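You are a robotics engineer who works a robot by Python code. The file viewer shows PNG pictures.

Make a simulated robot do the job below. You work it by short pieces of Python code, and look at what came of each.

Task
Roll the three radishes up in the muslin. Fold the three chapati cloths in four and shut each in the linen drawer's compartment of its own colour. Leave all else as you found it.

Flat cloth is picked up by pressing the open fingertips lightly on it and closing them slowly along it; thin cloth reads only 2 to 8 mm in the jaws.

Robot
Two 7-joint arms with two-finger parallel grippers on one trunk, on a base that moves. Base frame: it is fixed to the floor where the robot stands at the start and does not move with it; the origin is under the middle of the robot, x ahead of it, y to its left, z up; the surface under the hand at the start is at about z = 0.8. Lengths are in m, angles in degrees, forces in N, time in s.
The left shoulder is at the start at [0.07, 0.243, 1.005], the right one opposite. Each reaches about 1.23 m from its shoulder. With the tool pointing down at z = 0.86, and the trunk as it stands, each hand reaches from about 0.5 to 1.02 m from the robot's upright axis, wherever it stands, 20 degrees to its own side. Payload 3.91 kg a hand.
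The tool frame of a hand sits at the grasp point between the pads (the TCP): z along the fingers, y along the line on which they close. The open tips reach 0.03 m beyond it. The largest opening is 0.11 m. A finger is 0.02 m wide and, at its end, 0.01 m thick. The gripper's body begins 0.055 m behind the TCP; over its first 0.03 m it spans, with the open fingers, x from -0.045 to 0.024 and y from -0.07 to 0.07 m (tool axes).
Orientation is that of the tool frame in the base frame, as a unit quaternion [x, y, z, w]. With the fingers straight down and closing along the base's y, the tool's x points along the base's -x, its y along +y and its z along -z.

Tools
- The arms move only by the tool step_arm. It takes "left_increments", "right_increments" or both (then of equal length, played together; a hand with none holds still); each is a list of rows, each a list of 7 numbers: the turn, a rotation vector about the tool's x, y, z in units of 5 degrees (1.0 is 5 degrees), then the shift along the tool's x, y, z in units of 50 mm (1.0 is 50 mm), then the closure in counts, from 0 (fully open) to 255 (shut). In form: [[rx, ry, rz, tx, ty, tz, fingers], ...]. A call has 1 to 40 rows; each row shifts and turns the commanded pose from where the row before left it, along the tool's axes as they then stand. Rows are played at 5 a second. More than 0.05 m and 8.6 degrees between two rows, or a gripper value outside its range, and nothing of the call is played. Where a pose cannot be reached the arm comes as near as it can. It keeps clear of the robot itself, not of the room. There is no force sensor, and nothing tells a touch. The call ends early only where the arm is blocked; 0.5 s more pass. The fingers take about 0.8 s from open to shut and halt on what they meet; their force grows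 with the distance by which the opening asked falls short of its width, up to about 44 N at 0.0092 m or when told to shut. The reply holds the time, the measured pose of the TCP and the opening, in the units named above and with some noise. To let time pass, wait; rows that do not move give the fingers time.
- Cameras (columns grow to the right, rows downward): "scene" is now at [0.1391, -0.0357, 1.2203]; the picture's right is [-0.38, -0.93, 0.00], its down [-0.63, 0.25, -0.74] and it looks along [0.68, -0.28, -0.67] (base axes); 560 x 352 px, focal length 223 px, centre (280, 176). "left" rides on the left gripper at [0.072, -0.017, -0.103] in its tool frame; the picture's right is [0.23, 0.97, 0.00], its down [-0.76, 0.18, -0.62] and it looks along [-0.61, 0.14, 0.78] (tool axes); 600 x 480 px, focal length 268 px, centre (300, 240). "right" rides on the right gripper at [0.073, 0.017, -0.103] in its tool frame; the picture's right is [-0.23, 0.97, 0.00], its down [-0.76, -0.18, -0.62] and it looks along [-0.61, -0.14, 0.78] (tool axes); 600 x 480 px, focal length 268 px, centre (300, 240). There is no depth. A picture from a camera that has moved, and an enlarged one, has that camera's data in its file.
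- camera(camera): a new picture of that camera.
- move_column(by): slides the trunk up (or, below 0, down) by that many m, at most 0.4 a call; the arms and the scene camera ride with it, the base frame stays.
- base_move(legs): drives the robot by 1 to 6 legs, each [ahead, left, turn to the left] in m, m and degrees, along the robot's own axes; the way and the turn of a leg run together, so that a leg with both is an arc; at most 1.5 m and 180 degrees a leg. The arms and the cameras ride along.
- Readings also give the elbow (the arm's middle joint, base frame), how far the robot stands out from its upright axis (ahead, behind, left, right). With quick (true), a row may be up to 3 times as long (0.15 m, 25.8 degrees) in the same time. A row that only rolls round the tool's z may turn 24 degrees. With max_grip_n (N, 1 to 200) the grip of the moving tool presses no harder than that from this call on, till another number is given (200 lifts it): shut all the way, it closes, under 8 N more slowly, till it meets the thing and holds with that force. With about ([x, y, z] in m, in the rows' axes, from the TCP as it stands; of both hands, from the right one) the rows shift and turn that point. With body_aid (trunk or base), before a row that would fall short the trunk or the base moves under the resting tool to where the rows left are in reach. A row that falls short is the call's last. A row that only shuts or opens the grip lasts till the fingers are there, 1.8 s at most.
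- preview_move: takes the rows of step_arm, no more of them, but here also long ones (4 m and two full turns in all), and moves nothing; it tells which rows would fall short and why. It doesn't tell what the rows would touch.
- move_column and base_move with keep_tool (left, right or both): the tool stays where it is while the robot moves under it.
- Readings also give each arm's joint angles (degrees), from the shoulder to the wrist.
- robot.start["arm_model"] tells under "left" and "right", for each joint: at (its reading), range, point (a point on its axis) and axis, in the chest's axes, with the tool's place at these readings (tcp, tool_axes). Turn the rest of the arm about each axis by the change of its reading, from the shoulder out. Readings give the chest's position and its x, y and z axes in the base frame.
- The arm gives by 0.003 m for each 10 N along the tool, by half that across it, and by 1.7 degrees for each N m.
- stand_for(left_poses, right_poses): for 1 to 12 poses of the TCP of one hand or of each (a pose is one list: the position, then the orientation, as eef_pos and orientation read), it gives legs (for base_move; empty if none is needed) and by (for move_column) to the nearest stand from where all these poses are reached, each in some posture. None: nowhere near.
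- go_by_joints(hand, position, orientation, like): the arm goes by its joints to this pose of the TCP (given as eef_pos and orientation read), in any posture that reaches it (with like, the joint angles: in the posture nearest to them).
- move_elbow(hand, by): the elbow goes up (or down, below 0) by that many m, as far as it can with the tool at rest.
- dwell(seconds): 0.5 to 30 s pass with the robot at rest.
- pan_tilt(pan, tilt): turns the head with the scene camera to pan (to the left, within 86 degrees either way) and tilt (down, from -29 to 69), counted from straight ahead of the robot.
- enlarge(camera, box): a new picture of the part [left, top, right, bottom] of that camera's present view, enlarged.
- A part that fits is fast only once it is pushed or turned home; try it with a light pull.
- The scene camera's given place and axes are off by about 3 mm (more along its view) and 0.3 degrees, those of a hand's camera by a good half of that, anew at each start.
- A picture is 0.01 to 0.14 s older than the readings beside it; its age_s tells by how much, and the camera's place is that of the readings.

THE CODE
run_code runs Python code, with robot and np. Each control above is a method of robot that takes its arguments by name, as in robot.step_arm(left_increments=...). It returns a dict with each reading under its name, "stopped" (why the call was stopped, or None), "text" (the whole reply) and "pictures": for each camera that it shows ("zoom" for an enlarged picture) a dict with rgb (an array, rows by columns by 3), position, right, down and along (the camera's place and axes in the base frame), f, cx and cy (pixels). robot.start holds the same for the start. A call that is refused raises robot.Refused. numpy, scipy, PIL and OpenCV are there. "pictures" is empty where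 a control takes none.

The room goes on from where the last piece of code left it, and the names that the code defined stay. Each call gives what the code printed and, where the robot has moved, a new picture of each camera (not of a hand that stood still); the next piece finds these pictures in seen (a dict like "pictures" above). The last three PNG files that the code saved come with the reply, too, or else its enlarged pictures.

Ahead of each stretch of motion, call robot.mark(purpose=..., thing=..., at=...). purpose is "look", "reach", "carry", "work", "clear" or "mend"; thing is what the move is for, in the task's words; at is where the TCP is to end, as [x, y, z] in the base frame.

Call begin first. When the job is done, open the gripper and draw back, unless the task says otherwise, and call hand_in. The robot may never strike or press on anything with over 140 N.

Request:
begin()

```text
The code runs in /workdir/runs/start0.
time_s: 0.0
left_eef_pos: [0.9178, -0.0226, 0.8791]
left_orientation: [-0.001, 1.0, 0.002, 0.0]
left_grip_width: 0.1101
left_joint angles: [89.9, 17.2, -81.5, 72.8, -93.0, 97.7, -124.6]
left_elbow: [0.5996, 0.3667, 1.0105]
right_eef_pos: [0.5898, -0.4615, 0.8894]
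right_orientation: [0.001, 1.0, -0.001, -0.001]
right_grip_width: 0.11
right_joint angles: [44.8, 71.9, -27.7, 123.3, -91.3, 112.1, -136.2]
right_elbow: [0.2227, -0.751, 0.8977]
trunk travel left (down, up): [-0.45, 0.49]
robot x, y, heading: [-0.0019, 0.0026, -0.1]
stands out: [0.978, 0.27, 0.453, 0.85]
chest position: [0.0099, -0.0043, 1.0038]
chest axes: [[1.0, 0.0, -0.0095], [0.0, 1.0, 0.0035], [0.0095, -0.0035, 0.9999]]
head pan, tilt: [-22.0, 41.8]
at 0 s; pictures: scene, right, left
```

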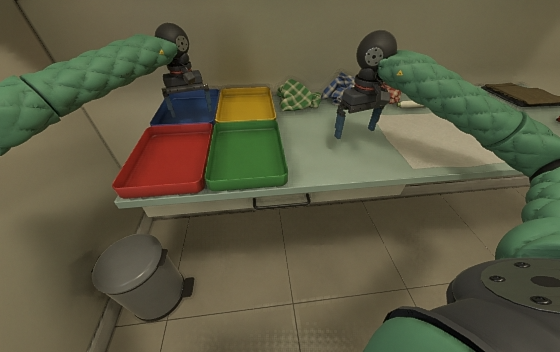

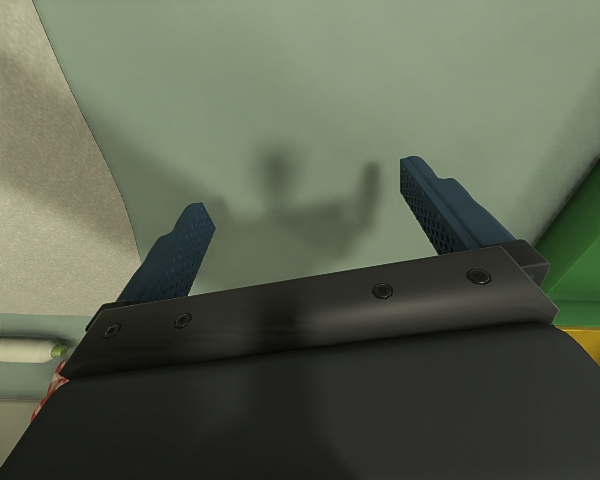

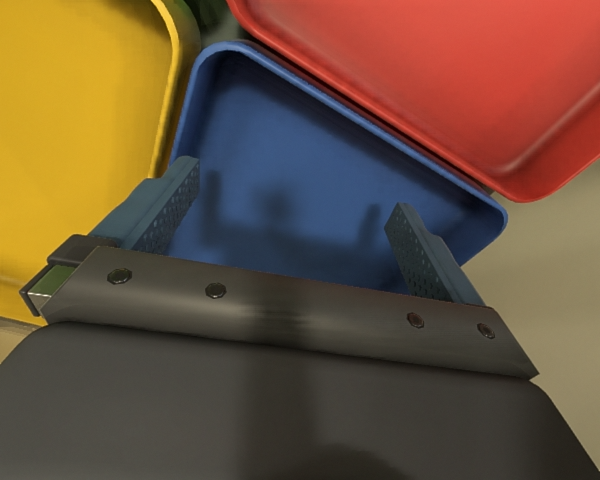

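```python
print(robot.start.keys())
print(robot.start['arm_model'])
for k,v in robot.start['pictures'].items(): print(k,{a:b for a,b in v.items() if a!='rgb'})
r=robot.enlarge(camera='scene',box=[260,60,440,170])
r=robot.enlarge(camera='scene',box=[360,60,560,190])
r=robot.enlarge(camera='scene',box=[100,70,340,230])
```

```text
dict_keys(['stopped', 'text', 'time_s', 'left_eef_pos', 'left_orientation', 'left_grip_width', 'left_joint angles', 'left_elbow', 'right_eef_pos', 'right_orientation', 'right_grip_width', 'right_joint angles', 'right_elbow', 'trunk travel left (down, up)', 'robot x, y, heading', 'stands out', 'chest position', 'chest axes', 'head pan, tilt', 'pictures', 'arm_model'])
{'left': {'at': [89.93, 17.18, -81.45, 72.79, -92.96, 97.72, -124.6], 'range': [[-66.0, 170.0], [-23.0, 147.0], [-147.0, 147.0], [2.0, 144.0], [-164.0, 164.0], [-115.0, 115.0], [-172.0, 172.0]], 'point': [[0.0605, 0.1594, 0.0008], [0.0605, 0.246, 0.0005], [0.2155, 0.294, 0.0016], [0.5879, 0.3708, 0.0099], [0.7081, 0.2615, 0.0323], [0.8984, -0.015, 0.0831], [0.8994, -0.0154, 0.0281]], 'axis': [[0.0, -1.0, 0.0035], [-0.0083, 0.0035, 1.0], [-0.9553, -0.2954, -0.0069], [0.0521, -0.1455, -0.988], [-0.5605, 0.8146, -0.1495], [0.8228, 0.5683, 0.0119], [-0.0185, 0.0059, 0.9998]], 'slides': [False, False, False, False, False, False, False], 'tcp': [0.9019, -0.0161, -0.1069], 'tool_axes': [[-0.9998, -0.0005, -0.0185], [-0.0004, 1.0, -0.0059], [0.0185, -0.0059, -0.9998]]}, 'right': {'at': [44.76, 71.93, -27.68, 123.33, -91.33, 112.13, -136.19], 'range': [[-66.0, 170.0], [-23.0, 147.0], [-147.0, 147.0], [2.0, 144.0], [-164.0, 164.0], [-115.0, 115.0], [-172.0, 172.0]], 'point': [[0.0605, -0.1523, 0.0019], [0.0605, -0.2389, 0.0022], [0.0962, -0.3933, -0.0327], [0.2145, -0.7481, -0.1022], [0.3461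, -0.6718, -0.041], [0.5707, -0.4532, 0.0894], [0.5716, -0.4535, 0.0344]], 'axis': [[0.0, -1.0, 0.0035], [-0.7033, -0.0025, -0.7109], [0.2205, -0.9515, -0.2148], [-0.2719, -0.2714, 0.9233], [0.6616, 0.644, 0.3841], [-0.6923, 0.7214, -0.017], [0.0176, -0.0067, -0.9998]], 'slides': [False, False, False, False, False, False, False], 'tcp': [0.574, -0.4544, -0.1005], 'tool_axes': [[-0.9998, -0.0004, -0.0176], [-0.0003, 1.0, -0.0067], [0.0176, -0.0067, -0.9998]]}}
scene {'position': array([ 0.1391, -0.0357,  1.2203]), 'right': array([-3.752e-01, -9.269e-01,  3.000e-04]), 'down': array([-0.6252,  0.2529, -0.7383]), 'along': array([ 0.6843, -0.2772, -0.6745]), 'f': 223.2, 'cx': 280.0, 'cy': 176.0, 'age_s': 0.03}
right {'position': array([ 0.5191, -0.4444,  0.9934]), 'right': array([ 2.259e-01,  9.741e-01, -4.000e-04]), 'down': array([ 0.7632, -0.1767,  0.6215]), 'along': array([ 0.6053, -0.1408, -0.7834]), 'f': 268.0, 'cx': 300.0, 'cy': 240.0, 'age_s': 0.034}
left {'position': array([ 0.8471, -0.0379,  0.9831]), 'right': array([-0.2289,  0.9734,  0.0013]), 'down': array([0.7622, 0.1783, 0.6223]), 'along': array([ 0.6055,  0.1434, -0.7827]), 'f': 268.0, 'cx': 300.0, 'cy': 240.0, 'age_s': 0.014}
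at 0 s; pictures: 002_zoom.png, 003_zoom.png, 004_zoom.png
```

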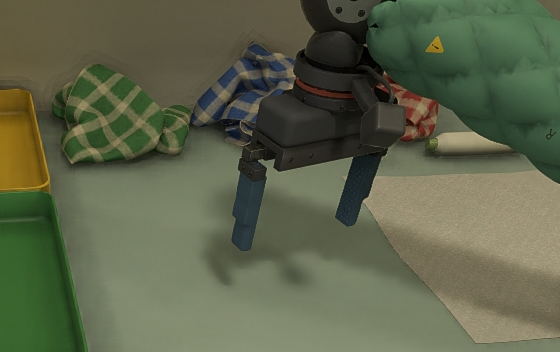

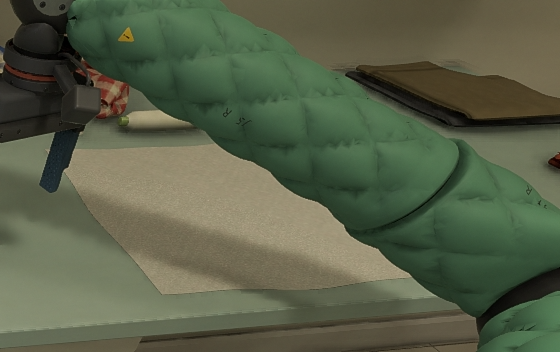

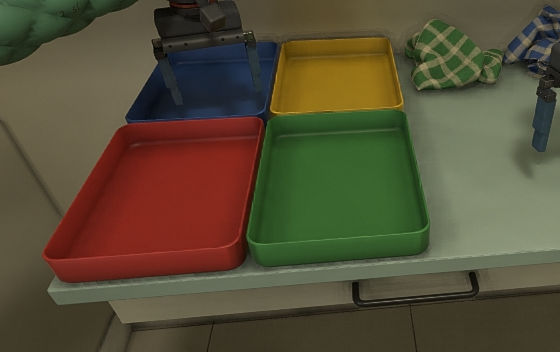

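```python
from PIL import Image, ImageDraw
from scipy.spatial.transform import Rotation as R
import cv2
def ray(p,u,v):
    d=np.array(p['along'])+np.array(p['right'])*(u-p['cx'])/p['f']+np.array(p['down'])*(v-p['cy'])/p['f']
    return np.array(p['position']),d/np.linalg.norm(d)
def hit(p,u,v,z=0.8):
    o,d=ray(p,u,v); return o+d*(z-o[2])/d[2]
def proj(p,X):
    X=np.array(X,float)-np.array(p['position'])
    z=X@p['along']
    return np.stack([p['cx']+p['f']*(X@p['right'])/z, p['cy']+p['f']*(X@p['down'])/z],-1)
def tri(obs):
    A=np.zeros((3,3));b=np.zeros(3)
    for p,u,v in obs:
        o,d=ray(p,u,v);M=np.eye(3)-np.outer(d,d);A+=M;b+=M@o
    X=np.linalg.solve(A,b)
    return X,[np.round(proj(p,X)-[u,v],1) for p,u,v in obs]
np.set_printoptions(precision=4,suppress=True)
S0=robot.start['pictures']
robot.mark(purpose='look',thing='counter with muslin and radishes',at=robot.start['right_eef_pos'])
r=robot.pan_tilt(pan=-58,tilt=32)
print(r['text'])
```

```text
time_s: 1.4
left_eef_pos: [0.9176, -0.0224, 0.8788]
left_orientation: [-0.001, 1.0, 0.002, -0.001]
left_grip_width: 0.1101
left_joint angles: [89.9, 17.2, -81.5, 72.8, -92.9, 97.8, -124.6]
left_elbow: [0.5974, 0.366, 1.0096]
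right_eef_pos: [0.59, -0.462, 0.8896]
right_orientation: [0.001, 1.0, 0.0, -0.001]
right_grip_width: 0.11
right_joint angles: [44.8, 71.9, -27.7, 123.2, -91.3, 112.2, -136.3]
right_elbow: [0.2226, -0.7477, 0.8956]
trunk travel left (down, up): [-0.45, 0.49]
robot x, y, heading: [-0.0019, 0.0026, -0.1]
stands out: [0.978, 0.27, 0.453, 0.851]
chest position: [0.0099, -0.0044, 1.0038]
chest axes: [[1.0, 0.0, -0.0095], [0.0, 1.0, 0.0035], [0.0095, -0.0035, 0.9999]]
head pan, tilt: [-57.9, 32.1]
at 1 s; pictures: scene
```

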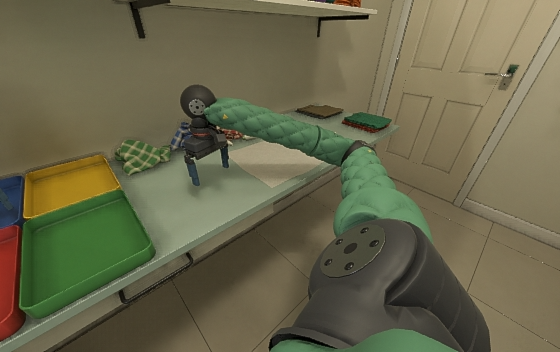

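```python
S1=seen['scene']
r=robot.enlarge(camera='scene',box=[280,85,410,165])
r=robot.enlarge(camera='scene',box=[100,100,300,220])
r=robot.enlarge(camera='scene',box=[100,170,340,320])
for uv in [(341,122),(350,112),(390,120),(382,130),(297,110),(311,105),(343,111),(334,117),(400,125),(270,187),(228,150),(122,300),(190,265)]:
    print(uv,hit(S1,*uv))
for uv in [(114,200),(300,190),(410,168),(380,115),(510,162),(256,205),(308,203),(300,96),(400,105)]:
    print(uv,hit(S0['scene'],*uv))
```

```text
(341, 122) [ 0.4805 -1.3533  0.8   ]
(350, 112) [ 0.4971 -1.5798  0.8   ]
(390, 120) [ 0.2435 -1.5508  0.8   ]
(382, 130) [ 0.2504 -1.3487  0.8   ]
(297, 110) [ 0.8136 -1.4271  0.8   ]
(311, 105) [ 0.7885 -1.5942  0.8   ]
(343, 111) [ 0.5437 -1.5764  0.8   ]
(334, 117) [ 0.5486 -1.4203  0.8   ]
(400, 125) [ 0.1796 -1.4881  0.8   ]
(270, 187) [ 0.461  -0.5837  0.8   ]
(228, 150) [ 0.7765 -0.7175  0.8   ]
(122, 300) [ 0.4898 -0.1186  0.8   ]
(190, 265) [ 0.4424 -0.24    0.8   ]
(114, 200) [0.6385 0.2092 0.8   ]
(300, 190) [ 0.4957 -0.2365  0.8   ]
(410, 168) [ 0.4558 -0.5716  0.8   ]
(380, 115) [ 0.7501 -0.713   0.8   ]
(510, 162) [ 0.3646 -0.8712  0.8   ]
(256, 205) [ 0.4901 -0.1146  0.8   ]
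(308, 203) [ 0.4481 -0.2354  0.8   ]
(300, 96) [ 1.0362 -0.4981  0.8   ]
(400, 105) [ 0.7908 -0.8543  0.8   ]
at 1 s; pictures: 007_zoom.png, 008_zoom.png, 009_zoom.png
```

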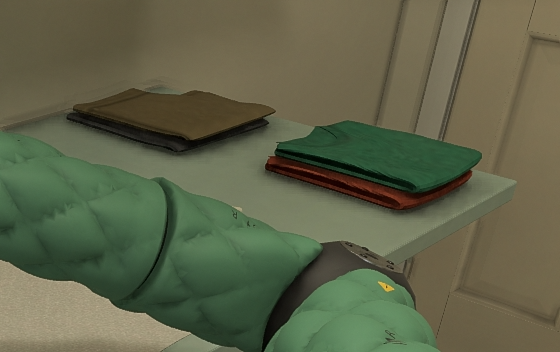

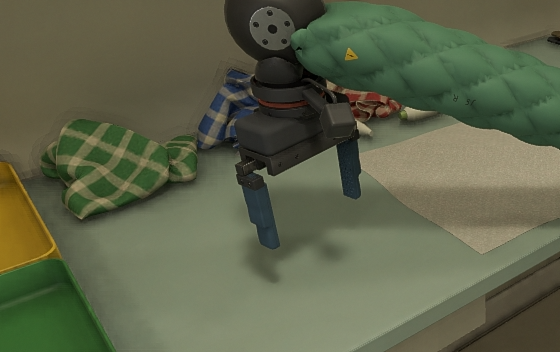

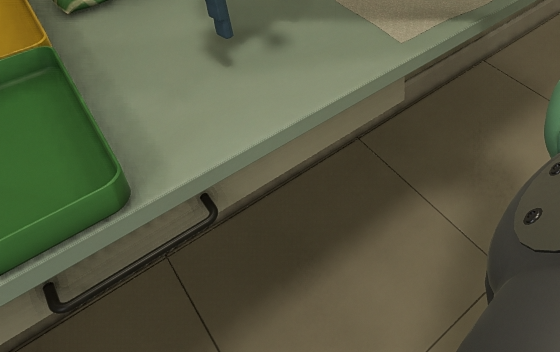

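```python
def save(img,name,scale=1):
    im=Image.fromarray(np.ascontiguousarray(img).astype(np.uint8)) if not isinstance(img,Image.Image) else img
    if scale!=1: im=im.resize((int(im.width*scale),int(im.height*scale)),Image.BICUBIC)
    im.save(name)
TH=np.radians(-17.8)
def setframe(th):
    global TH,NA,NB
    TH=th;NA=np.array([np.cos(TH),np.sin(TH),0]);NB=np.array([-np.sin(TH),np.cos(TH),0])
setframe(TH)
def W(a,b,z): return NA*a+NB*b+np.array([0,0,z])
def C(X): X=np.array(X);return np.array([X@NA,X@NB,X[2]])
def rect(p,a0,a1,b0,b1,z=0.8,res=0.002,grid=0.05,name=None,gain=1.3):
    # top view: up = +a, left = +b
    aa=np.arange(a1,a0,-res);bb=np.arange(b1,b0,-res)
    A,B=np.meshgrid(aa,bb,indexing='ij')
    X=A[...,None]*NA+B[...,None]*NB+np.array([0,0,z])
    uv=proj(p,X).astype(np.float32)
    im=cv2.remap(np.ascontiguousarray(p['rgb']),uv[...,0]-0.5,uv[...,1]-0.5,cv2.INTER_CUBIC)
    im=np.clip(im*gain,0,255).astype(np.uint8)
    im=Image.fromarray(im);d=ImageDraw.Draw(im,'RGBA')
    if grid:
        for a in np.arange(np.ceil(a0/grid)*grid,a1,grid):
            y=(a1-a)/res;d.line([0,y,im.width,y],fill=(255,255,255,50));d.text((2,y),'%.2f'%a,fill=(255,255,0,255))
        for b in np.arange(np.ceil(b0/grid)*grid,b1,grid):
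            x=(b1-b)/res;d.line([x,0,x,im.height],fill=(255,255,255,50));d.text((x+1,2),'%.2f'%b,fill=(0,255,255,255))
    if name: im.save(name)
    return im
rect(S0['scene'],0.4,1.3,-1.2,0.5,res=0.0015,grid=0.1,name='a.png')
rect(S1,0.4,1.3,-1.6,0.2,res=0.0015,grid=0.1,name='b.png')
def hita(p,u,v,a):
    o,d=ray(p,u,v);return C(o+d*(a-o@NA)/(d@NA))
for uv in [(139,38),(133,8),(319,37),(321,18),(367,18),(376,11),(170,5)]:
    print(uv,hita(S1,*uv,1.17),hita(S1,*uv,0.97))
```

```text
(139, 38) [ 1.17   -0.2624  1.2192] [ 0.97   -0.2203  1.2222]
(133, 8) [ 1.17   -0.27    1.3055] [ 0.97   -0.2264  1.292 ]
(319, 37) [ 1.17   -1.2238  1.2201] [ 0.97  -0.997  1.223]
(321, 18) [ 1.17   -1.2271  1.3122] [ 0.97   -0.9997  1.2974]
(367, 18) [ 1.17   -1.6967  1.329 ] [ 0.97   -1.3792  1.311 ]
(376, 11) [ 1.17   -1.7932  1.3723] [ 0.97   -1.4571  1.3459]
(170, 5) [ 1.17   -0.3951  1.3211] [ 0.97   -0.3275  1.3046]
at 1 s; pictures: a.png, b.png
```

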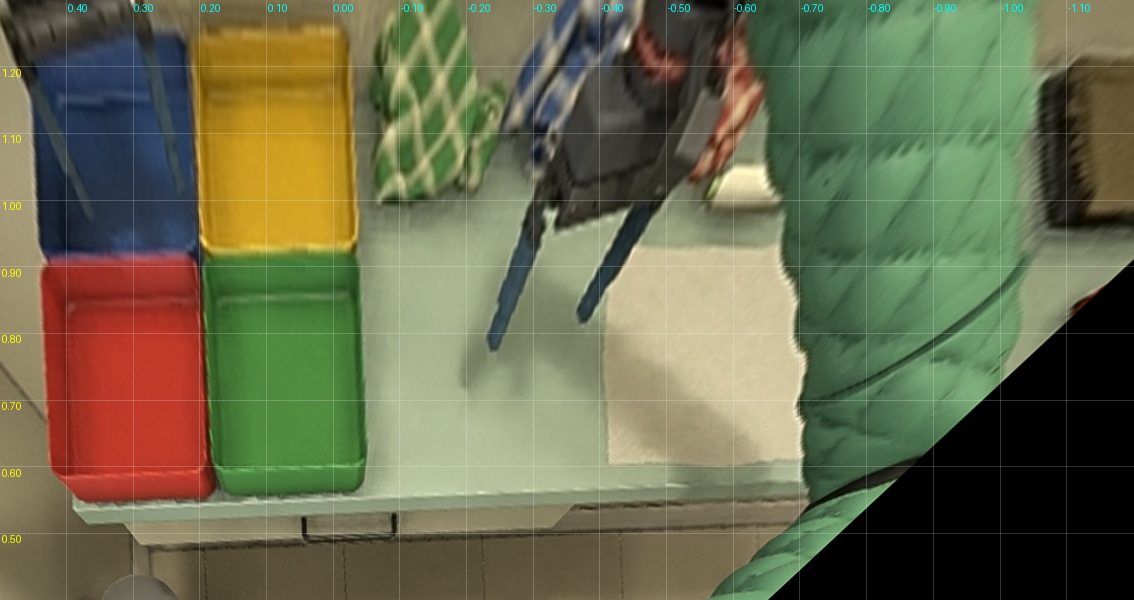

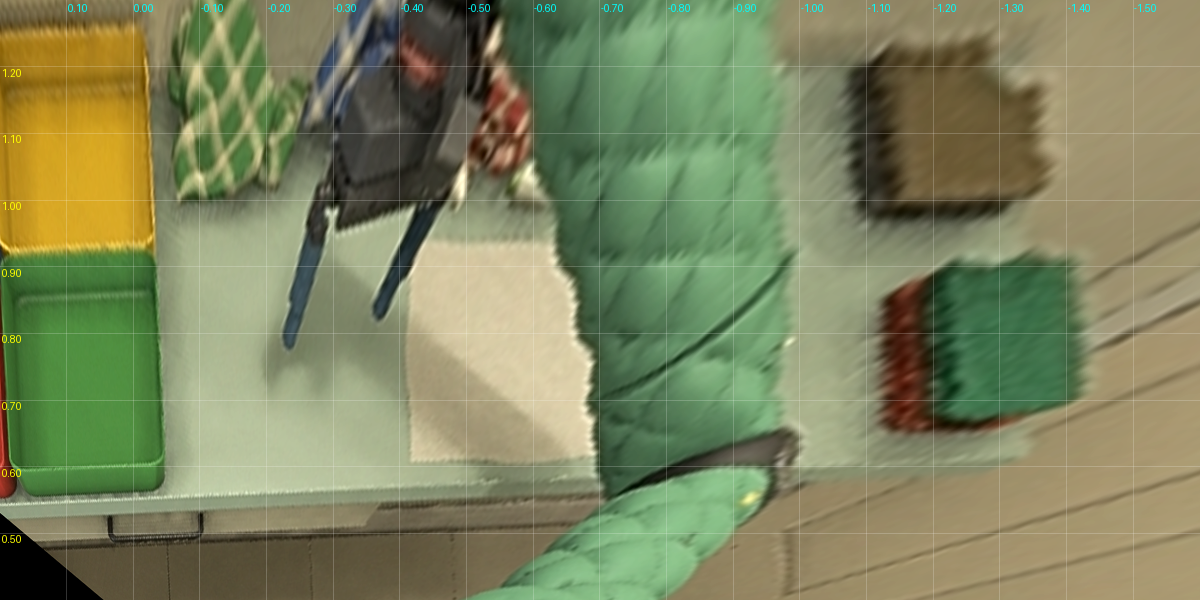

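```python
from scipy.spatial.transform import Slerp
import json,time
setframe(np.radians(-15.6))
R0=R.from_quat([0,1,0,0])
def ori(yaw=0,pitch=0,roll=0):
    # counter frame: yaw about up; pitch>0: tips lean along the yawed forward direction; roll>0: tips lean to the yawed left
    return R.from_euler('z',TH+np.radians(yaw))*R.from_euler('y',-np.radians(pitch))*R.from_euler('x',np.radians(roll))*R0
ST={}
CMD={}
GR={'left':0,'right':0}
def upd(r,sync=()):
    global LAST
    LAST=r
    for h in ('left','right'):
        ST[h]=(np.array(r[h+'_eef_pos']),R.from_quat(r[h+'_orientation']))
        if h in sync or h not in CMD: CMD[h]=ST[h]
    return r
def show(r=None):
    r=r or LAST
    for h in ('left','right'):
        e=(ST[h][1]*CMD[h][1].inv()).magnitude()
        print(h,'abz',C(ST[h][0]),'err',C(ST[h][0]-CMD[h][0]),'%.1fdeg'%np.degrees(e),'w',r[h+'_grip_width'],'q',r[h+'_joint angles'],'elb',C(r[h+'_elbow']))
    print('t',r['time_s'],'stopped',r['stopped'],'base',r['robot x, y, heading'],'trunk',r['trunk travel left (down, up)'])
def torows(h,poses,start=None):
    p,q=start or CMD[h];rows=[]
    for P,Q,g in poses:
        rv=(q.inv()*Q).as_rotvec();t=q.inv().apply(P-p)
        rows.append([float(x) for x in np.r_[np.degrees(rv)/5,t/0.05]]+[float(np.clip(round(g),0,255))])
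        p,q=P,Q
    return rows
def w2c(w): return 255*(1-w/0.11)
def path(h,wps,v=0.045,w=7.5,n=None,rnd=0.03,ease=True,start=None,g0=None):
    """wps: list of (pos, rot or None, grip or None) -> poses along a rounded polyline"""
    p,q=start or CMD[h];g=GR[h] if g0 is None else g0
    Ps=[p];Qs=[q];Gs=[g]
    for wp in wps:
        wp=list(wp)+[None]*(3-len(wp))
        Ps.append(np.array(wp[0],float) if wp[0] is not None else Ps[-1]);Qs.append(wp[1] if wp[1] is not None else Qs[-1]);Gs.append(wp[2] if wp[2] is not None else Gs[-1])
    cost=[max(np.linalg.norm(Ps[i+1]-Ps[i])/v,np.degrees((Qs[i].inv()*Qs[i+1]).magnitude())/w,1e-3) for i in range(len(wps))]
    s=np.r_[0,np.cumsum(cost)];Ps=np.array(Ps)
    sl=Slerp(s,R.concatenate(Qs))
    def lin(t): return np.array([np.interp(t,s,Ps[:,k]) for k in range(3)])
    def pos(t):
        for i in range(1,len(s)-1):
            d=min(rnd/v,0.5*cost[i-1],0.5*cost[i])
            if d>1e-6 and abs(t-s[i])<d:
                u=(t-s[i]+d)/(2*d);return (1-u)**2*lin(s[i]-d)+2*u*(1-u)*Ps[i]+u*u*lin(s[i]+d)
        return lin(t)
    N=n or int(np.ceil(s[-1]+(1.0 if ease else 0)))
    N=max(N,1)
    wts=np.ones(N)
    if ease and N>=3: wts[0]=0.6;wts[-1]=0.45
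    ts=np.minimum(np.cumsum(wts)/wts.sum()*s[-1],s[-1])
    return [(pos(t),sl(t),float(np.interp(t,s,Gs))) for t in ts]
def play(left=None,right=None,**kw):
    L={'left':left,'right':right};L={k:list(v) for k,v in L.items() if v}
    n=max(len(v) for v in L.values())
    for v in L.values(): v+= [v[-1]]*(n-len(v))
    for i in range(0,n,40):
        args={h+'_increments':torows(h,v[i:i+40]) for h,v in L.items()}
        r=robot.step_arm(**args,**kw)
        for h,v in L.items():
            e=v[i:i+40][-1];CMD[h]=(e[0],e[1]);GR[h]=e[2]
        upd(r)
        if r['stopped']:
            print('STOPPED',r['text']);upd(r,sync=list(L));raise RuntimeError('stopped')
    return r
def both(lw,rw,**kw):
    n=max(len(path('left',lw,**kw)),len(path('right',rw,**kw)))
    return path('left',lw,n=n,**kw),path('right',rw,n=n,**kw)
def prev(left=None,right=None):
    L={'left':left,'right':right};L={k:list(v) for k,v in L.items() if v}
    n=max(len(v) for v in L.values())
    for v in L.values(): v+= [v[-1]]*(n-len(v))
    r=robot.preview_move(**{h+'_increments':torows(h,v[:40]) for h,v in L.items()})
    print(r['text']);return r
def hold(h,n=1,g=None):
    return [(CMD[h][0],CMD[h][1],GR[h] if g is None else g)]*n
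upd(robot.dwell(seconds=0.5)) if False else upd(r if 'left_eef_pos' in r else robot.start)
show()
rect(S0['scene'],0.4,1.3,-1.2,0.5,res=0.0015,grid=0.1,name='a.png')
Rb=R0
lp,rp=both([(np.array([0.60,0.36,0.93]),R0)],[(np.array([0.60,-0.40,0.93]),R0)])
prev(lp,rp)
```

```text
left abz [0.8901 0.225  0.8791] err [0. 0. 0.] 0.0deg w 0.1101 q [89.9, 17.2, -81.5, 72.8, -93.0, 97.7, -124.6] elb [0.4789 0.5144 1.0105]
right abz [ 0.6922 -0.2859  0.8894] err [0. 0. 0.] 0.0deg w 0.11 q [44.8, 71.9, -27.7, 123.3, -91.3, 112.1, -136.2] elb [ 0.4165 -0.6634  0.8977]
t 0.0 stopped None base [-0.0019, 0.0026, -0.1] trunk [-0.45, 0.49]
every row is in reach
at 1 s; pictures: scene, a.png
```

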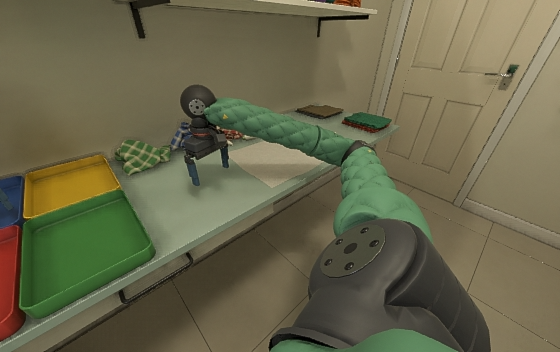

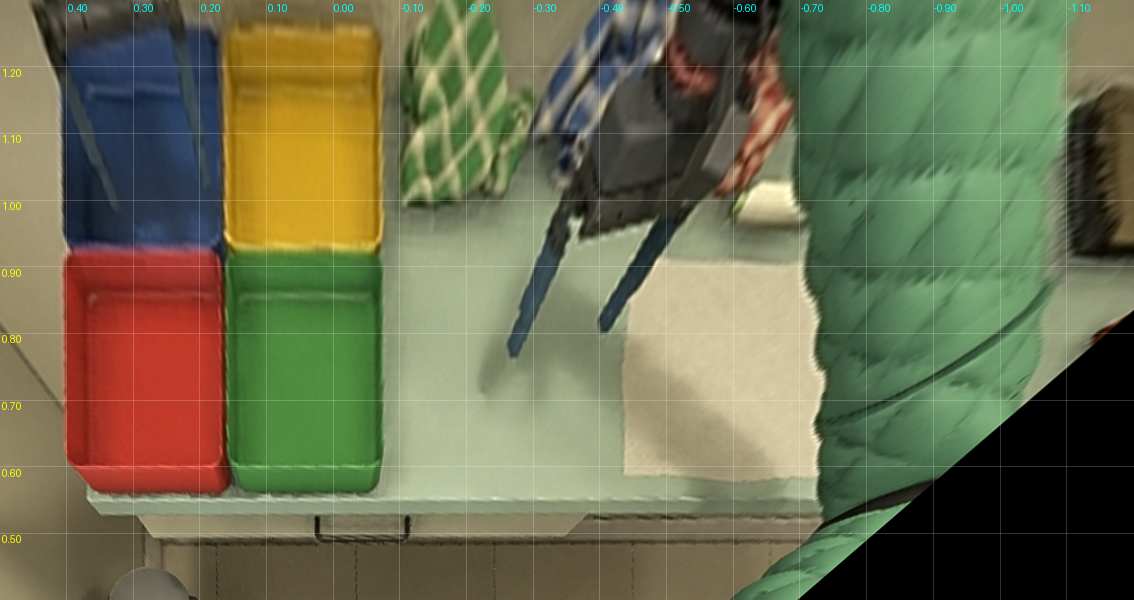

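```python
for uv in [(100,340),(112,300),(150,218),(400,198),(500,186),(150,318)]:
    print(uv,C(hit(S0['scene'],*uv,z=0)))
for uv in [(470,210),(555,255),(385,165),(462,207)]:
    print(uv,C(hit(S1,*uv,z=0)))
```

```text
(100, 340) [0.476  0.7788 0.    ]
(112, 300) [0.6449 0.7981 0.    ]
(150, 218) [1.1527 0.7679 0.    ]
(400, 198) [ 1.1355 -0.9929  0.    ]
(500, 186) [ 1.1669 -1.8241  0.    ]
(150, 318) [0.5409 0.5829 0.    ]
(470, 210) [ 0.1016 -2.1881  0.    ]
(555, 255) [-0.3962 -2.0669  0.    ]
(385, 165) [ 0.9379 -2.3917  0.    ]
(462, 207) [ 0.1573 -2.1835  0.    ]
at 1 s; pictures: none, as the robot has not moved
```

```python
def leg_to(a,b,dth=0):
    x,y,h=LAST['robot x, y, heading'];h=np.radians(h)
    T=W(a,b,0);d=R.from_euler('z',-h).apply(T-[x,y,0])[:2];th=TH+np.radians(dth)-h
    if abs(th)<1e-4: v=d
    else:
        V=np.array([[np.sin(th),-(1-np.cos(th))],[1-np.cos(th),np.sin(th)]])/th;v=np.linalg.solve(V,d)
    return [float(v[0]),float(v[1]),float(np.degrees(th))]
BOTH=('left','right')
robot.mark(purpose='reach',thing='radishes and muslin',at=list(W(0.69,-1.08,0.97)))
upd(robot.move_column(by=0.08),BOTH)
lg=leg_to(0.09,-0.62);print(lg)
upd(robot.base_move(legs=[lg]),BOTH);show()
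print(C(LAST['robot x, y, heading'][:2]+[0]))
upd(robot.pan_tilt(pan=0,tilt=45),BOTH)
```

```text
[0.007831516616631498, -0.6307110718327251, -15.5]
left abz [ 1.0119 -0.662   0.9609] err [0. 0. 0.] 0.0deg w 0.1101 q [90.1, 17.4, -81.5, 73.0, -92.7, 97.8, -124.6] elb [ 0.6913 -0.2712  1.0896]
right abz [ 0.6821 -1.0981  0.9674] err [0. 0. 0.] 0.0deg w 0.11 q [45.4, 72.0, -28.1, 123.5, -90.9, 112.2, -135.9] elb [ 0.3133 -1.3858  0.9759]
t 7.2 stopped None base [-0.0808, -0.6383, -15.6] trunk [-0.528, 0.412]
[ 0.0938 -0.6365  0.    ]
at 9 s; pictures: scene, right, left
```

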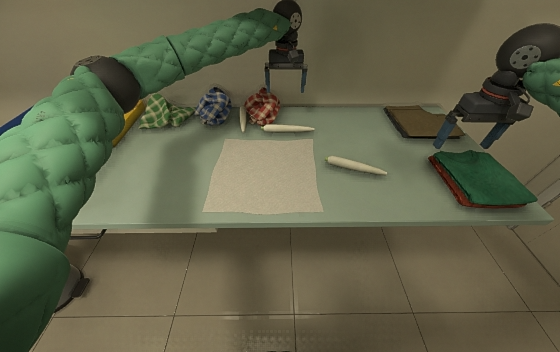

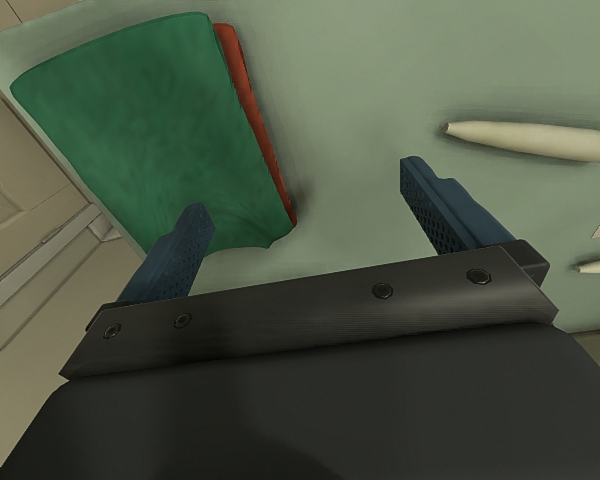

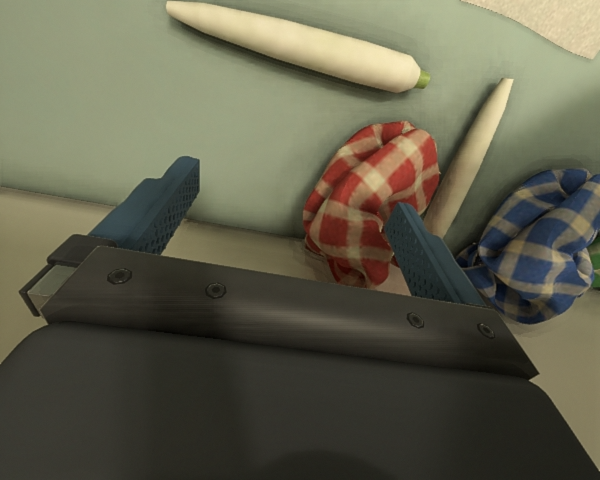

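```python
S2=dict(seen)
def zoom(box,cam='scene'):
    return robot.enlarge(camera=cam,box=[int(x) for x in box])['pictures']['zoom']
Z1=zoom([130,75,330,145]);Z2=zoom([190,110,400,230]);Z3=zoom([190,75,330,160])
for z in (Z1,Z2,Z3): print(z['rgb'].shape,{a:b for a,b in z.items() if a!='rgb'})
rect(Z2,0.5,1.1,-1.05,-0.35,res=0.001,name='a.png')
rect(S2['left'],0.8,1.25,-0.9,-0.3,z=0.815,res=0.0008,name='b.png',gain=1)
save(Z3['rgb'],'c.png',2)
```

```text
(352, 560, 3) {'position': array([ 0.0564, -0.6796,  1.2938]), 'right': array([-0.2728, -0.9621, -0.0035]), 'down': array([-0.6849,  0.1968, -0.7016]), 'along': array([ 0.6757, -0.189 , -0.7126]), 'f': 625.1, 'cx': 420.0, 'cy': 360.8, 'age_s': 0.016}
(352, 560, 3) {'position': array([ 0.0564, -0.6796,  1.2938]), 'right': array([-0.2728, -0.9621, -0.0035]), 'down': array([-0.6849,  0.1968, -0.7016]), 'along': array([ 0.6757, -0.189 , -0.7126]), 'f': 595.3, 'cx': 240.0, 'cy': 192.0, 'age_s': 0.016}
(352, 560, 3) {'position': array([ 0.0564, -0.6796,  1.2938]), 'right': array([-0.2728, -0.9621, -0.0035]), 'down': array([-0.6849,  0.1968, -0.7016]), 'along': array([ 0.6757, -0.189 , -0.7126]), 'f': 893.0, 'cx': 360.0, 'cy': 410.0, 'age_s': 0.016}
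at 9 s; pictures: a.png, b.png, c.png
```

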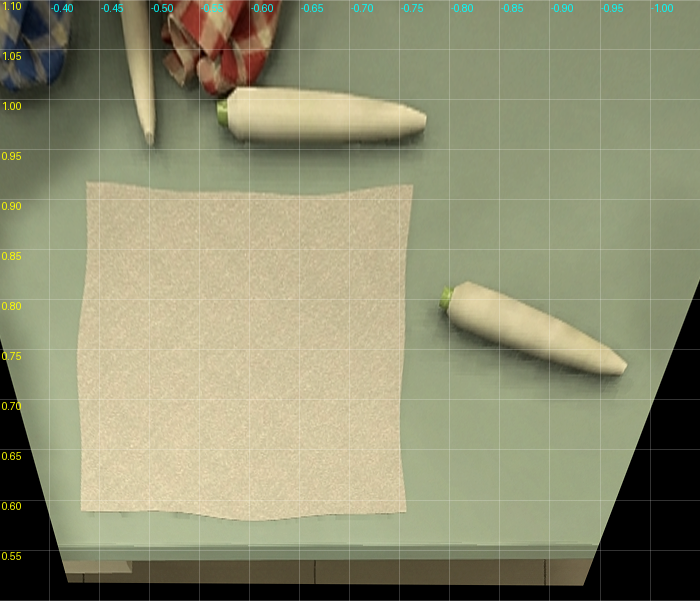

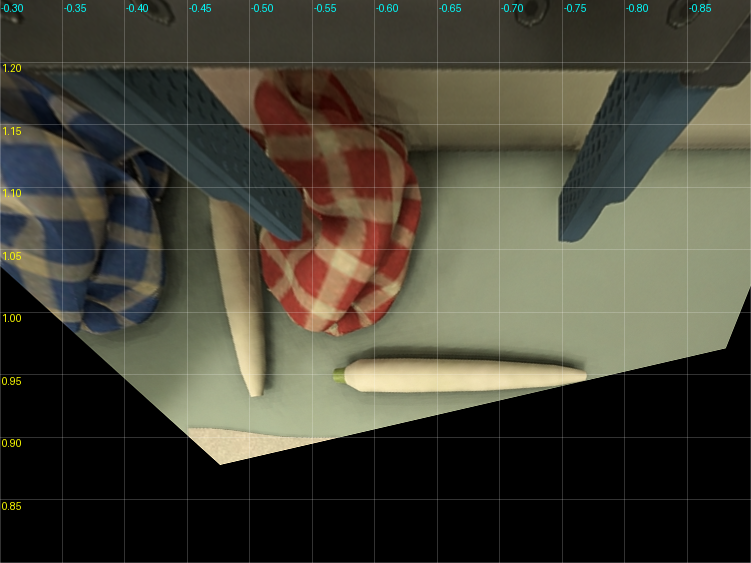

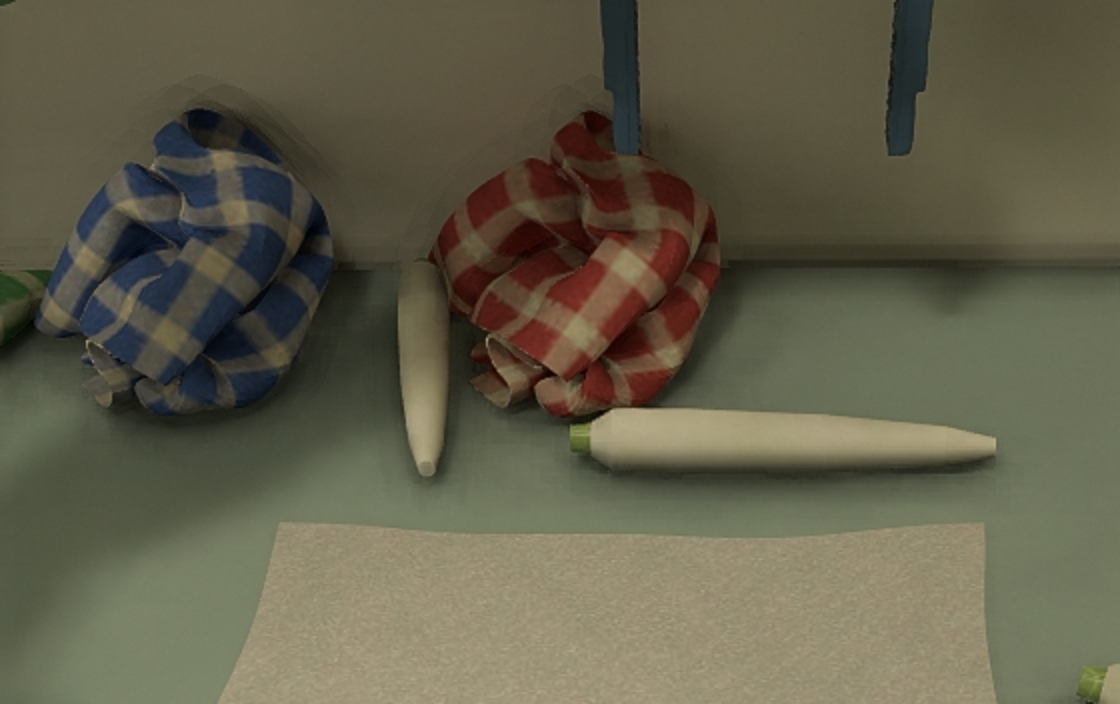

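```python
L=S2['left'];Rr=S2['right']
def T(*obs):
    X,e=tri(obs);print(C(X),e);return C(X)
save(L['rgb'][0:260,380:600],'a.png',4)
save(Z2['rgb'],'b.png',2)
save(Rr['rgb'][80:300,380:600],'c.png',4)
print('corner');T((L,591,58),(Z3,140,261))
print('A tip');T((L,167,7),(Z3,498,222))
print('A stem');T((L,431,80),(Z3,285.5,218.5))
print('B tip');T((L,507,79),(Z3,213.5,234))
print('A tip');T((Rr,574,267),(Z3,498,222))
```

```text
corner
[ 0.9066 -0.4414  0.8069] [array([3.1, 1.8]), array([2.5, 2. ])]
A tip
[ 0.9496 -0.7684  0.8197] [array([-2.8, -0.5]), array([-1.8,  0.6])]
A stem
[ 0.9477 -0.5708  0.8269] [array([-0.6, -0.3]), array([-0.5, -0.2])]
B tip
[ 0.9343 -0.506   0.818 ] [array([1.7, 1.1]), array([1.5, 1. ])]
A tip
[ 0.954  -0.7719  0.8106] [array([2.2, 4. ]), array([0.4, 6.1])]
at 9 s; pictures: a.png, b.png, c.png
```

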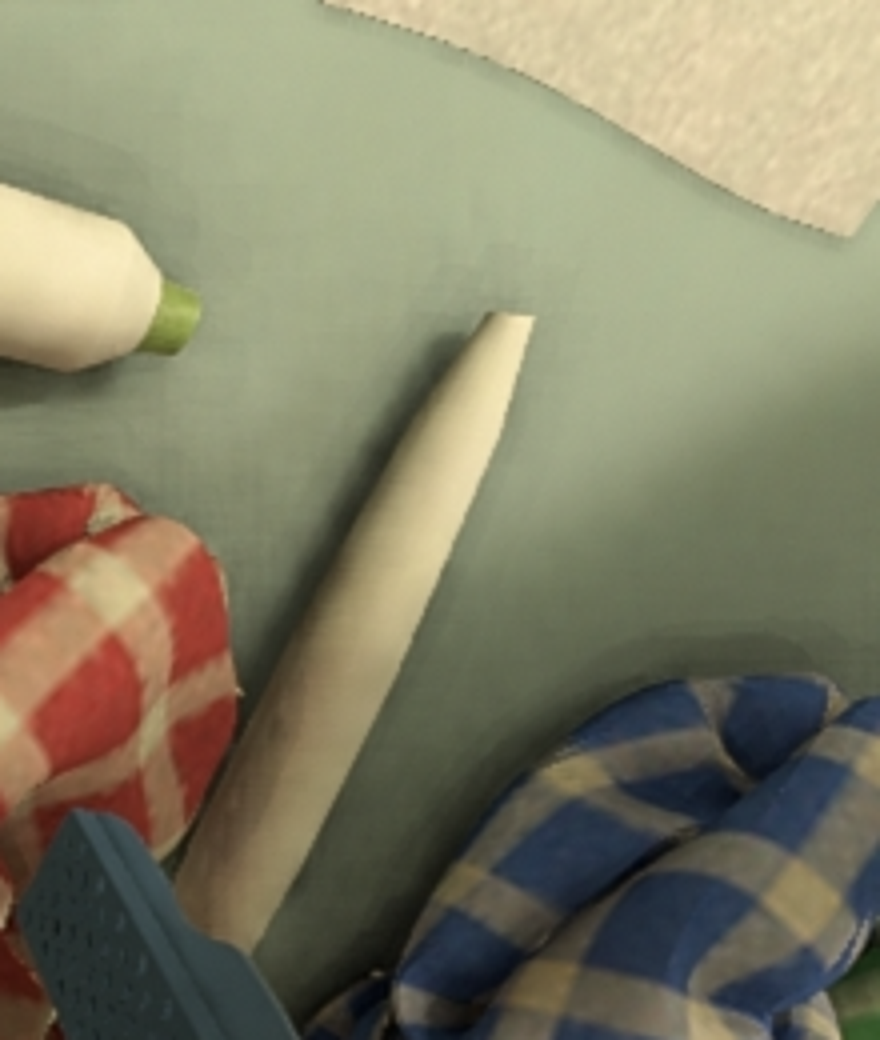

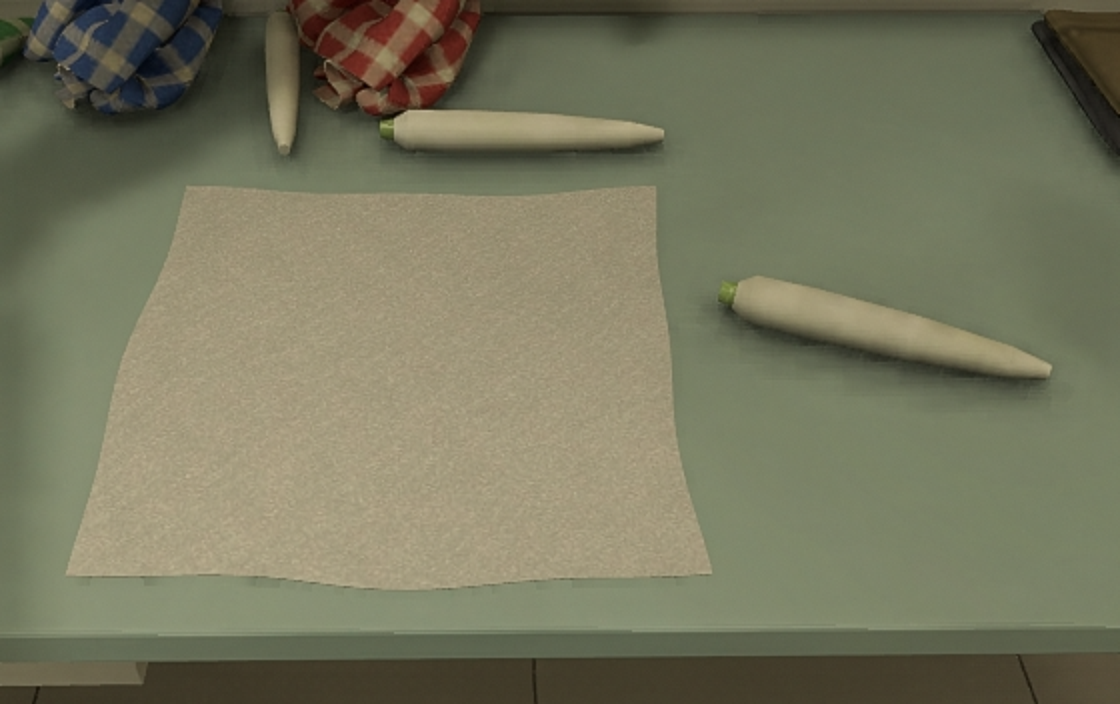

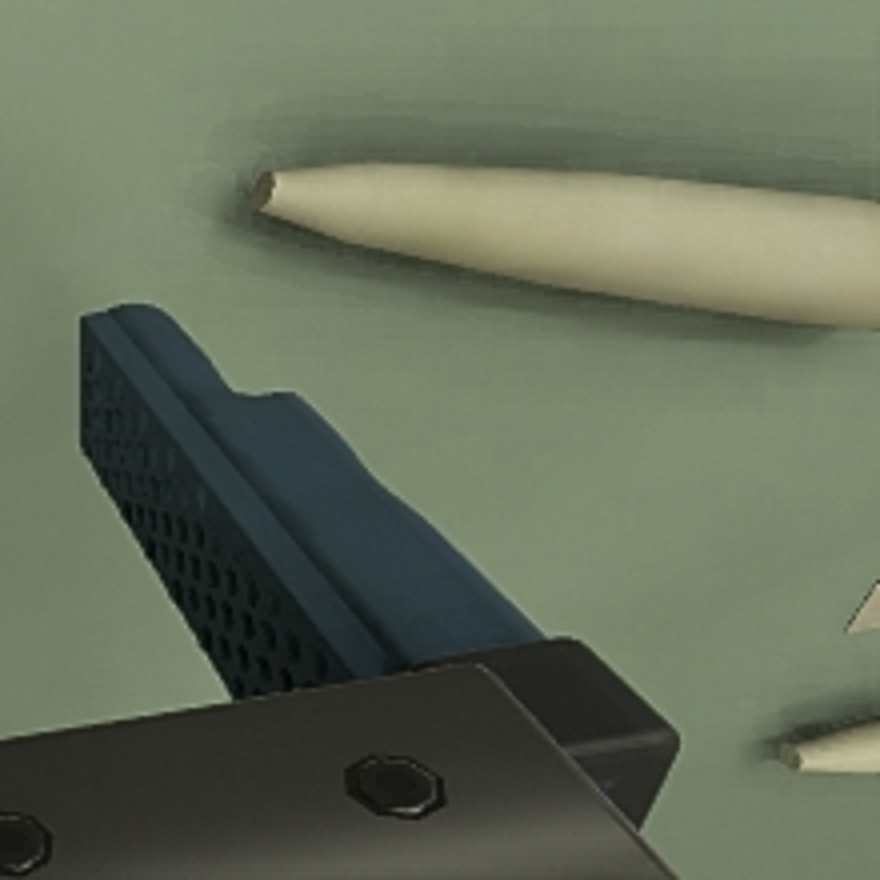

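```python
def H(p,u,v,z): return C(hit(p,u,v,z))
print('C tip');T((Rr,446.5,127.8),(Z2,525,185))
for z in (0.816,0.82):
    print(z,'C',H(Z2,360,146,z),H(Z2,525,185,z),H(Rr,446.5,127.8,z),H(Rr,599,145,z))
    print('A',H(Z3,285.5,218.5,z),H(Z3,498,222,z),H(L,431,80,z),H(L,167,7,z))
    print('B',H(Z3,213.5,234,z),H(Z3,211.5,150,z),H(L,507.5,79,z),H(L,434,228,z))
print('muslin',[H(Z2,u/2,v/2,0.806) for u,v in [(187,186),(656,186),(711,574),(66,575),(420,195)]])
print('muslin from start',H(S0['scene'],410.5,168,0.806), 'tri');
Z0=None
# kinematic model
AM=robot.start['arm_model']
def fk(h,q,allp=False):
    m=AM[h];Rm=np.eye(3);t=np.zeros(3);pts=[]
    for i in range(7):
        ax=np.array(m['axis'][i]);ax/=np.linalg.norm(ax);p=np.array(m['point'][i])
        pts.append(Rm@p+t)
        Ri=R.from_rotvec(ax*np.radians(q[i]-m['at'][i])).as_matrix()
        t=Rm@(p-Ri@p)+t;Rm=Rm@Ri
    P=Rm@np.array(m['tcp'])+t;Q=Rm@np.array(m['tool_axes']).T
    return (P,Q,np.array(pts)) if allp else (P,Q)
def chest(r=None):
    r=r or LAST;return np.array(r['chest position']),np.array(r['chest axes']).T
cp,cR=chest()
for h in BOTH:
    P,Q=fk(h,LAST[h+'_joint angles']);print(h,cR@P+cp-ST[h][0])
```

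```text
C tip
[ 0.7153 -0.9647  0.8147] [array([1.1, 1.6]), array([0.8, 1.4])]
0.816 C [ 0.7851 -0.7861  0.816 ] [ 0.7163 -0.9637  0.816 ] [ 0.713  -0.9664  0.816 ] [ 0.763  -0.8234  0.816 ]
A [ 0.964  -0.5697  0.816 ] [ 0.9562 -0.7712  0.816 ] [ 0.9482 -0.5655  0.816 ] [ 0.9496 -0.7679  0.816 ]
B [ 0.9389 -0.5039  0.816 ] [ 1.0932 -0.4847  0.816 ] [ 0.9339 -0.5061  0.816 ] [ 1.08   -0.4859  0.816 ]
0.82 C [ 0.7805 -0.7848  0.82  ] [ 0.7123 -0.9609  0.82  ] [ 0.7114 -0.9682  0.82  ] [ 0.7606 -0.8274  0.82  ]
A [ 0.9579 -0.5703  0.82  ] [ 0.9502 -0.7701  0.82  ] [ 0.9481 -0.5672  0.82  ] [ 0.9494 -0.7664  0.82  ]
B [ 0.933  -0.5051  0.82  ] [ 1.086 -0.486  0.82 ] [ 0.934  -0.5089  0.82  ] [ 1.0777 -0.489   0.82  ]
muslin [array([ 0.9102, -0.4387,  0.806 ]), array([ 0.9073, -0.7613,  0.806 ]), array([ 0.5841, -0.7538,  0.806 ]), array([ 0.5856, -0.4332,  0.806 ]), array([ 0.8985, -0.5995,  0.806 ])]
muslin from start [ 0.5862 -0.4233  0.806 ] tri
left [-0.007   0.0055  0.0085]
right [-0.0064  0.0062  0.0078]
at 9 s; pictures: none, as the robot has not moved
```

```python
ZT=0.805
robot.mark(purpose='reach',thing='radishes',at=list(W(0.95,-0.662,0.90)))
upd(robot.move_column(by=0.15,keep_tool='both'),BOTH);show()
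gA=(0.950,-0.662);gC=(0.748,-0.873)
lp,rp=both([(W(*gA,0.895),ori(90),w2c(0.06))],[(W(0.72,-0.98,0.95),ori(-60),w2c(0.085)),(W(*gC,0.895),ori(-110.7),w2c(0.06))])
print(len(lp));r=prev(lp,rp)
if 'every row' in r['text']:
    play(lp,rp);show()
```

```text
left abz [ 1.0107 -0.6607  0.9586] err [0. 0. 0.] 0.0deg w 0.1101 q [82.1, 17.4, -85.4, 72.8, -98.1, 89.6, -124.9] elb [ 0.6892 -0.267   1.1631]
right abz [ 0.6823 -1.0989  0.9687] err [0. 0. 0.] 0.0deg w 0.11 q [31.7, 74.3, -32.6, 123.7, -101.4, 97.3, -138.7] elb [ 0.2736 -1.3916  1.1094]
t 11.8 stopped None base [-0.0807, -0.6379, -15.6] trunk [-0.678, 0.262]
16
every row is in reach
left abz [ 0.9507 -0.6609  0.8965] err [0.0007 0.0011 0.0015] 0.4deg w 0.0602 q [75.4, 20.6, -83.0, 82.6, -104.3, 89.7, -28.7] elb [ 0.667  -0.2409  1.1066]
right abz [ 0.7474 -0.8719  0.8962] err [-0.0006  0.0011  0.0012] 0.4deg w 0.0602 q [48.3, 49.9, -55.4, 119.4, -113.0, 102.1, -10.3] elb [ 0.4516 -1.2698  0.9997]
t 16.5 stopped None base [-0.0807, -0.6379, -15.6] trunk [-0.678, 0.262]
at 16 s; pictures: scene, right, left
```

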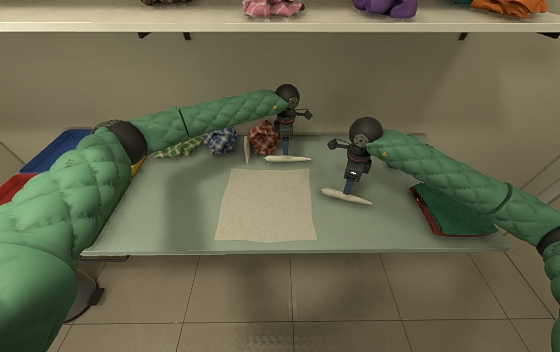

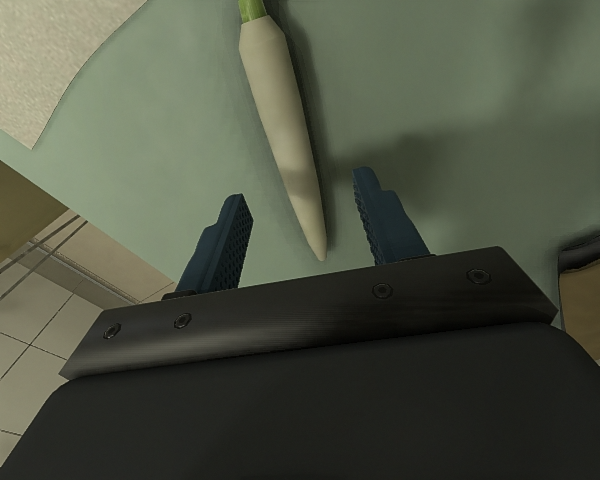

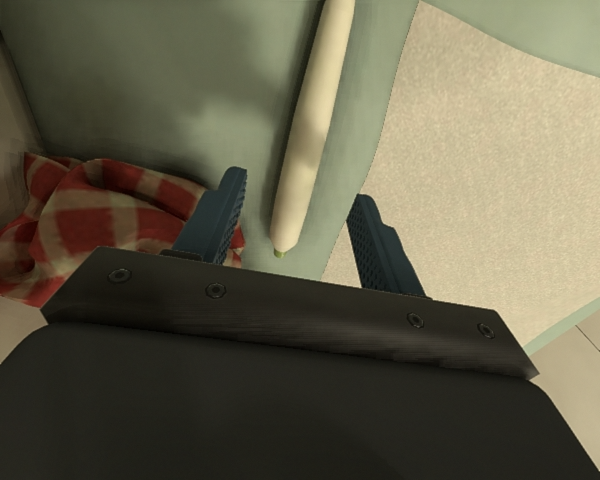

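```python
S3=dict(seen)
a=rect(S3['left'],0.85,1.05,-0.85,-0.5,z=0.819,res=0.0005,gain=1)
b=rect(S3['right'],0.65,0.85,-1.05,-0.7,z=0.819,res=0.0005,gain=1)
def vcat(ims,name):
    ims=[Image.fromarray(i) if isinstance(i,np.ndarray) else i for i in ims]
    o=Image.new('RGB',(max(i.width for i in ims),sum(i.height for i in ims)));y=0
    for i in ims:o.paste(i,(0,y));y+=i.height
    o.save(name)
def hcat(ims,name):
    ims=[Image.fromarray(i) if isinstance(i,np.ndarray) else i for i in ims]
    o=Image.new('RGB',(sum(i.width for i in ims),max(i.height for i in ims)));x=0
    for i in ims:o.paste(i,(x,0));x+=i.width
    o.save(name)
vcat([a,b],'a.png')
hcat([zoom([120,0,330,60])['rgb'],zoom([330,0,560,60])['rgb']],'b.png')
print('muslin corner FR');T((S3['left'],421,1),(Z2,328,93));
print('muslin corner NR');T((S3['right'],32,150),(Z2,355.5,287));
print('C tip');T((S3['right'],322,260),(Z2,525,185),(Rr,446.5,127.8))
```

```text
muslin corner FR
[ 0.9065 -0.7596  0.8065] [array([ 1.8, -3.6]), array([-1.1,  0.1])]
muslin corner NR
[ 0.5852 -0.7564  0.8038] [array([-2.6, -2.9]), array([2.2, 0.4])]
C tip
[ 0.7128 -0.964   0.8169] [array([ 2.3, -0.5]), array([1.7, 1.6]), array([ 3.2, -0.6])]
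at 16 s; pictures: a.png, b.png
```

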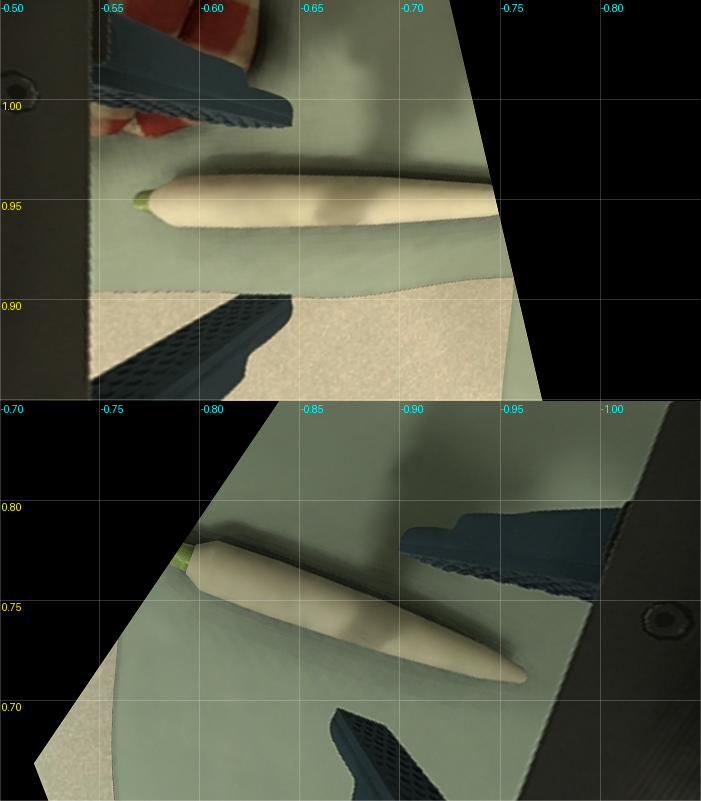

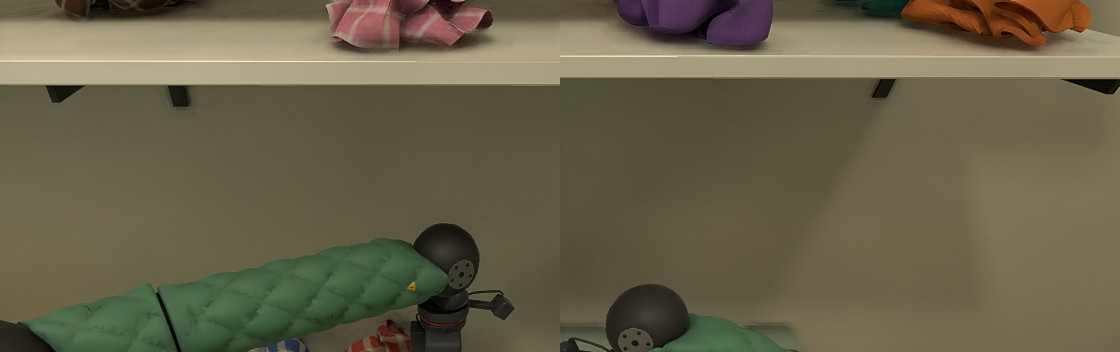

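```python
gA=(0.950,-0.662);gC=(0.744,-0.873)
robot.mark(purpose='reach',thing='radishes',at=list(W(*gA,0.839)))
lp,rp=both([(W(*gA,0.839),None,w2c(0.052))],[(W(*gC,0.839),ori(-110),w2c(0.052))],v=0.025)
play(lp,rp,max_grip_n=15);show()
play(hold('left',1,255),hold('right',1,255),max_grip_n=15);show()
```

```text
left abz [ 0.9491 -0.6615  0.8425] err [-0.0009  0.0005  0.0035] 0.3deg w 0.0545 q [72.6, 20.0, -84.5, 80.5, -106.2, 86.4, -29.7] elb [ 0.6625 -0.2418  1.0816]
right abz [ 0.7429 -0.8733  0.8412] err [-0.0011 -0.0003  0.0022] 0.2deg w 0.0525 q [45.0, 50.0, -57.6, 117.7, -116.7, 97.8, -12.6] elb [ 0.4347 -1.2728  0.9831]
t 18.0 stopped None base [-0.0807, -0.6379, -15.6] trunk [-0.678, 0.262]
left abz [ 0.949  -0.6619  0.842 ] err [-0.001   0.0001  0.003 ] 0.2deg w 0.0258 q [72.6, 20.0, -84.6, 80.7, -106.4, 86.4, -29.6] elb [ 0.6625 -0.2418  1.0816]
right abz [ 0.743  -0.873   0.8411] err [-0.001  -0.      0.0021] 0.4deg w 0.0262 q [45.0, 50.1, -57.6, 117.9, -117.0, 97.6, -12.6] elb [ 0.4359 -1.2753  0.9853]
t 20.7 stopped None base [-0.0807, -0.6379, -15.6] trunk [-0.678, 0.262]
at 21 s; pictures: scene, right, left
```

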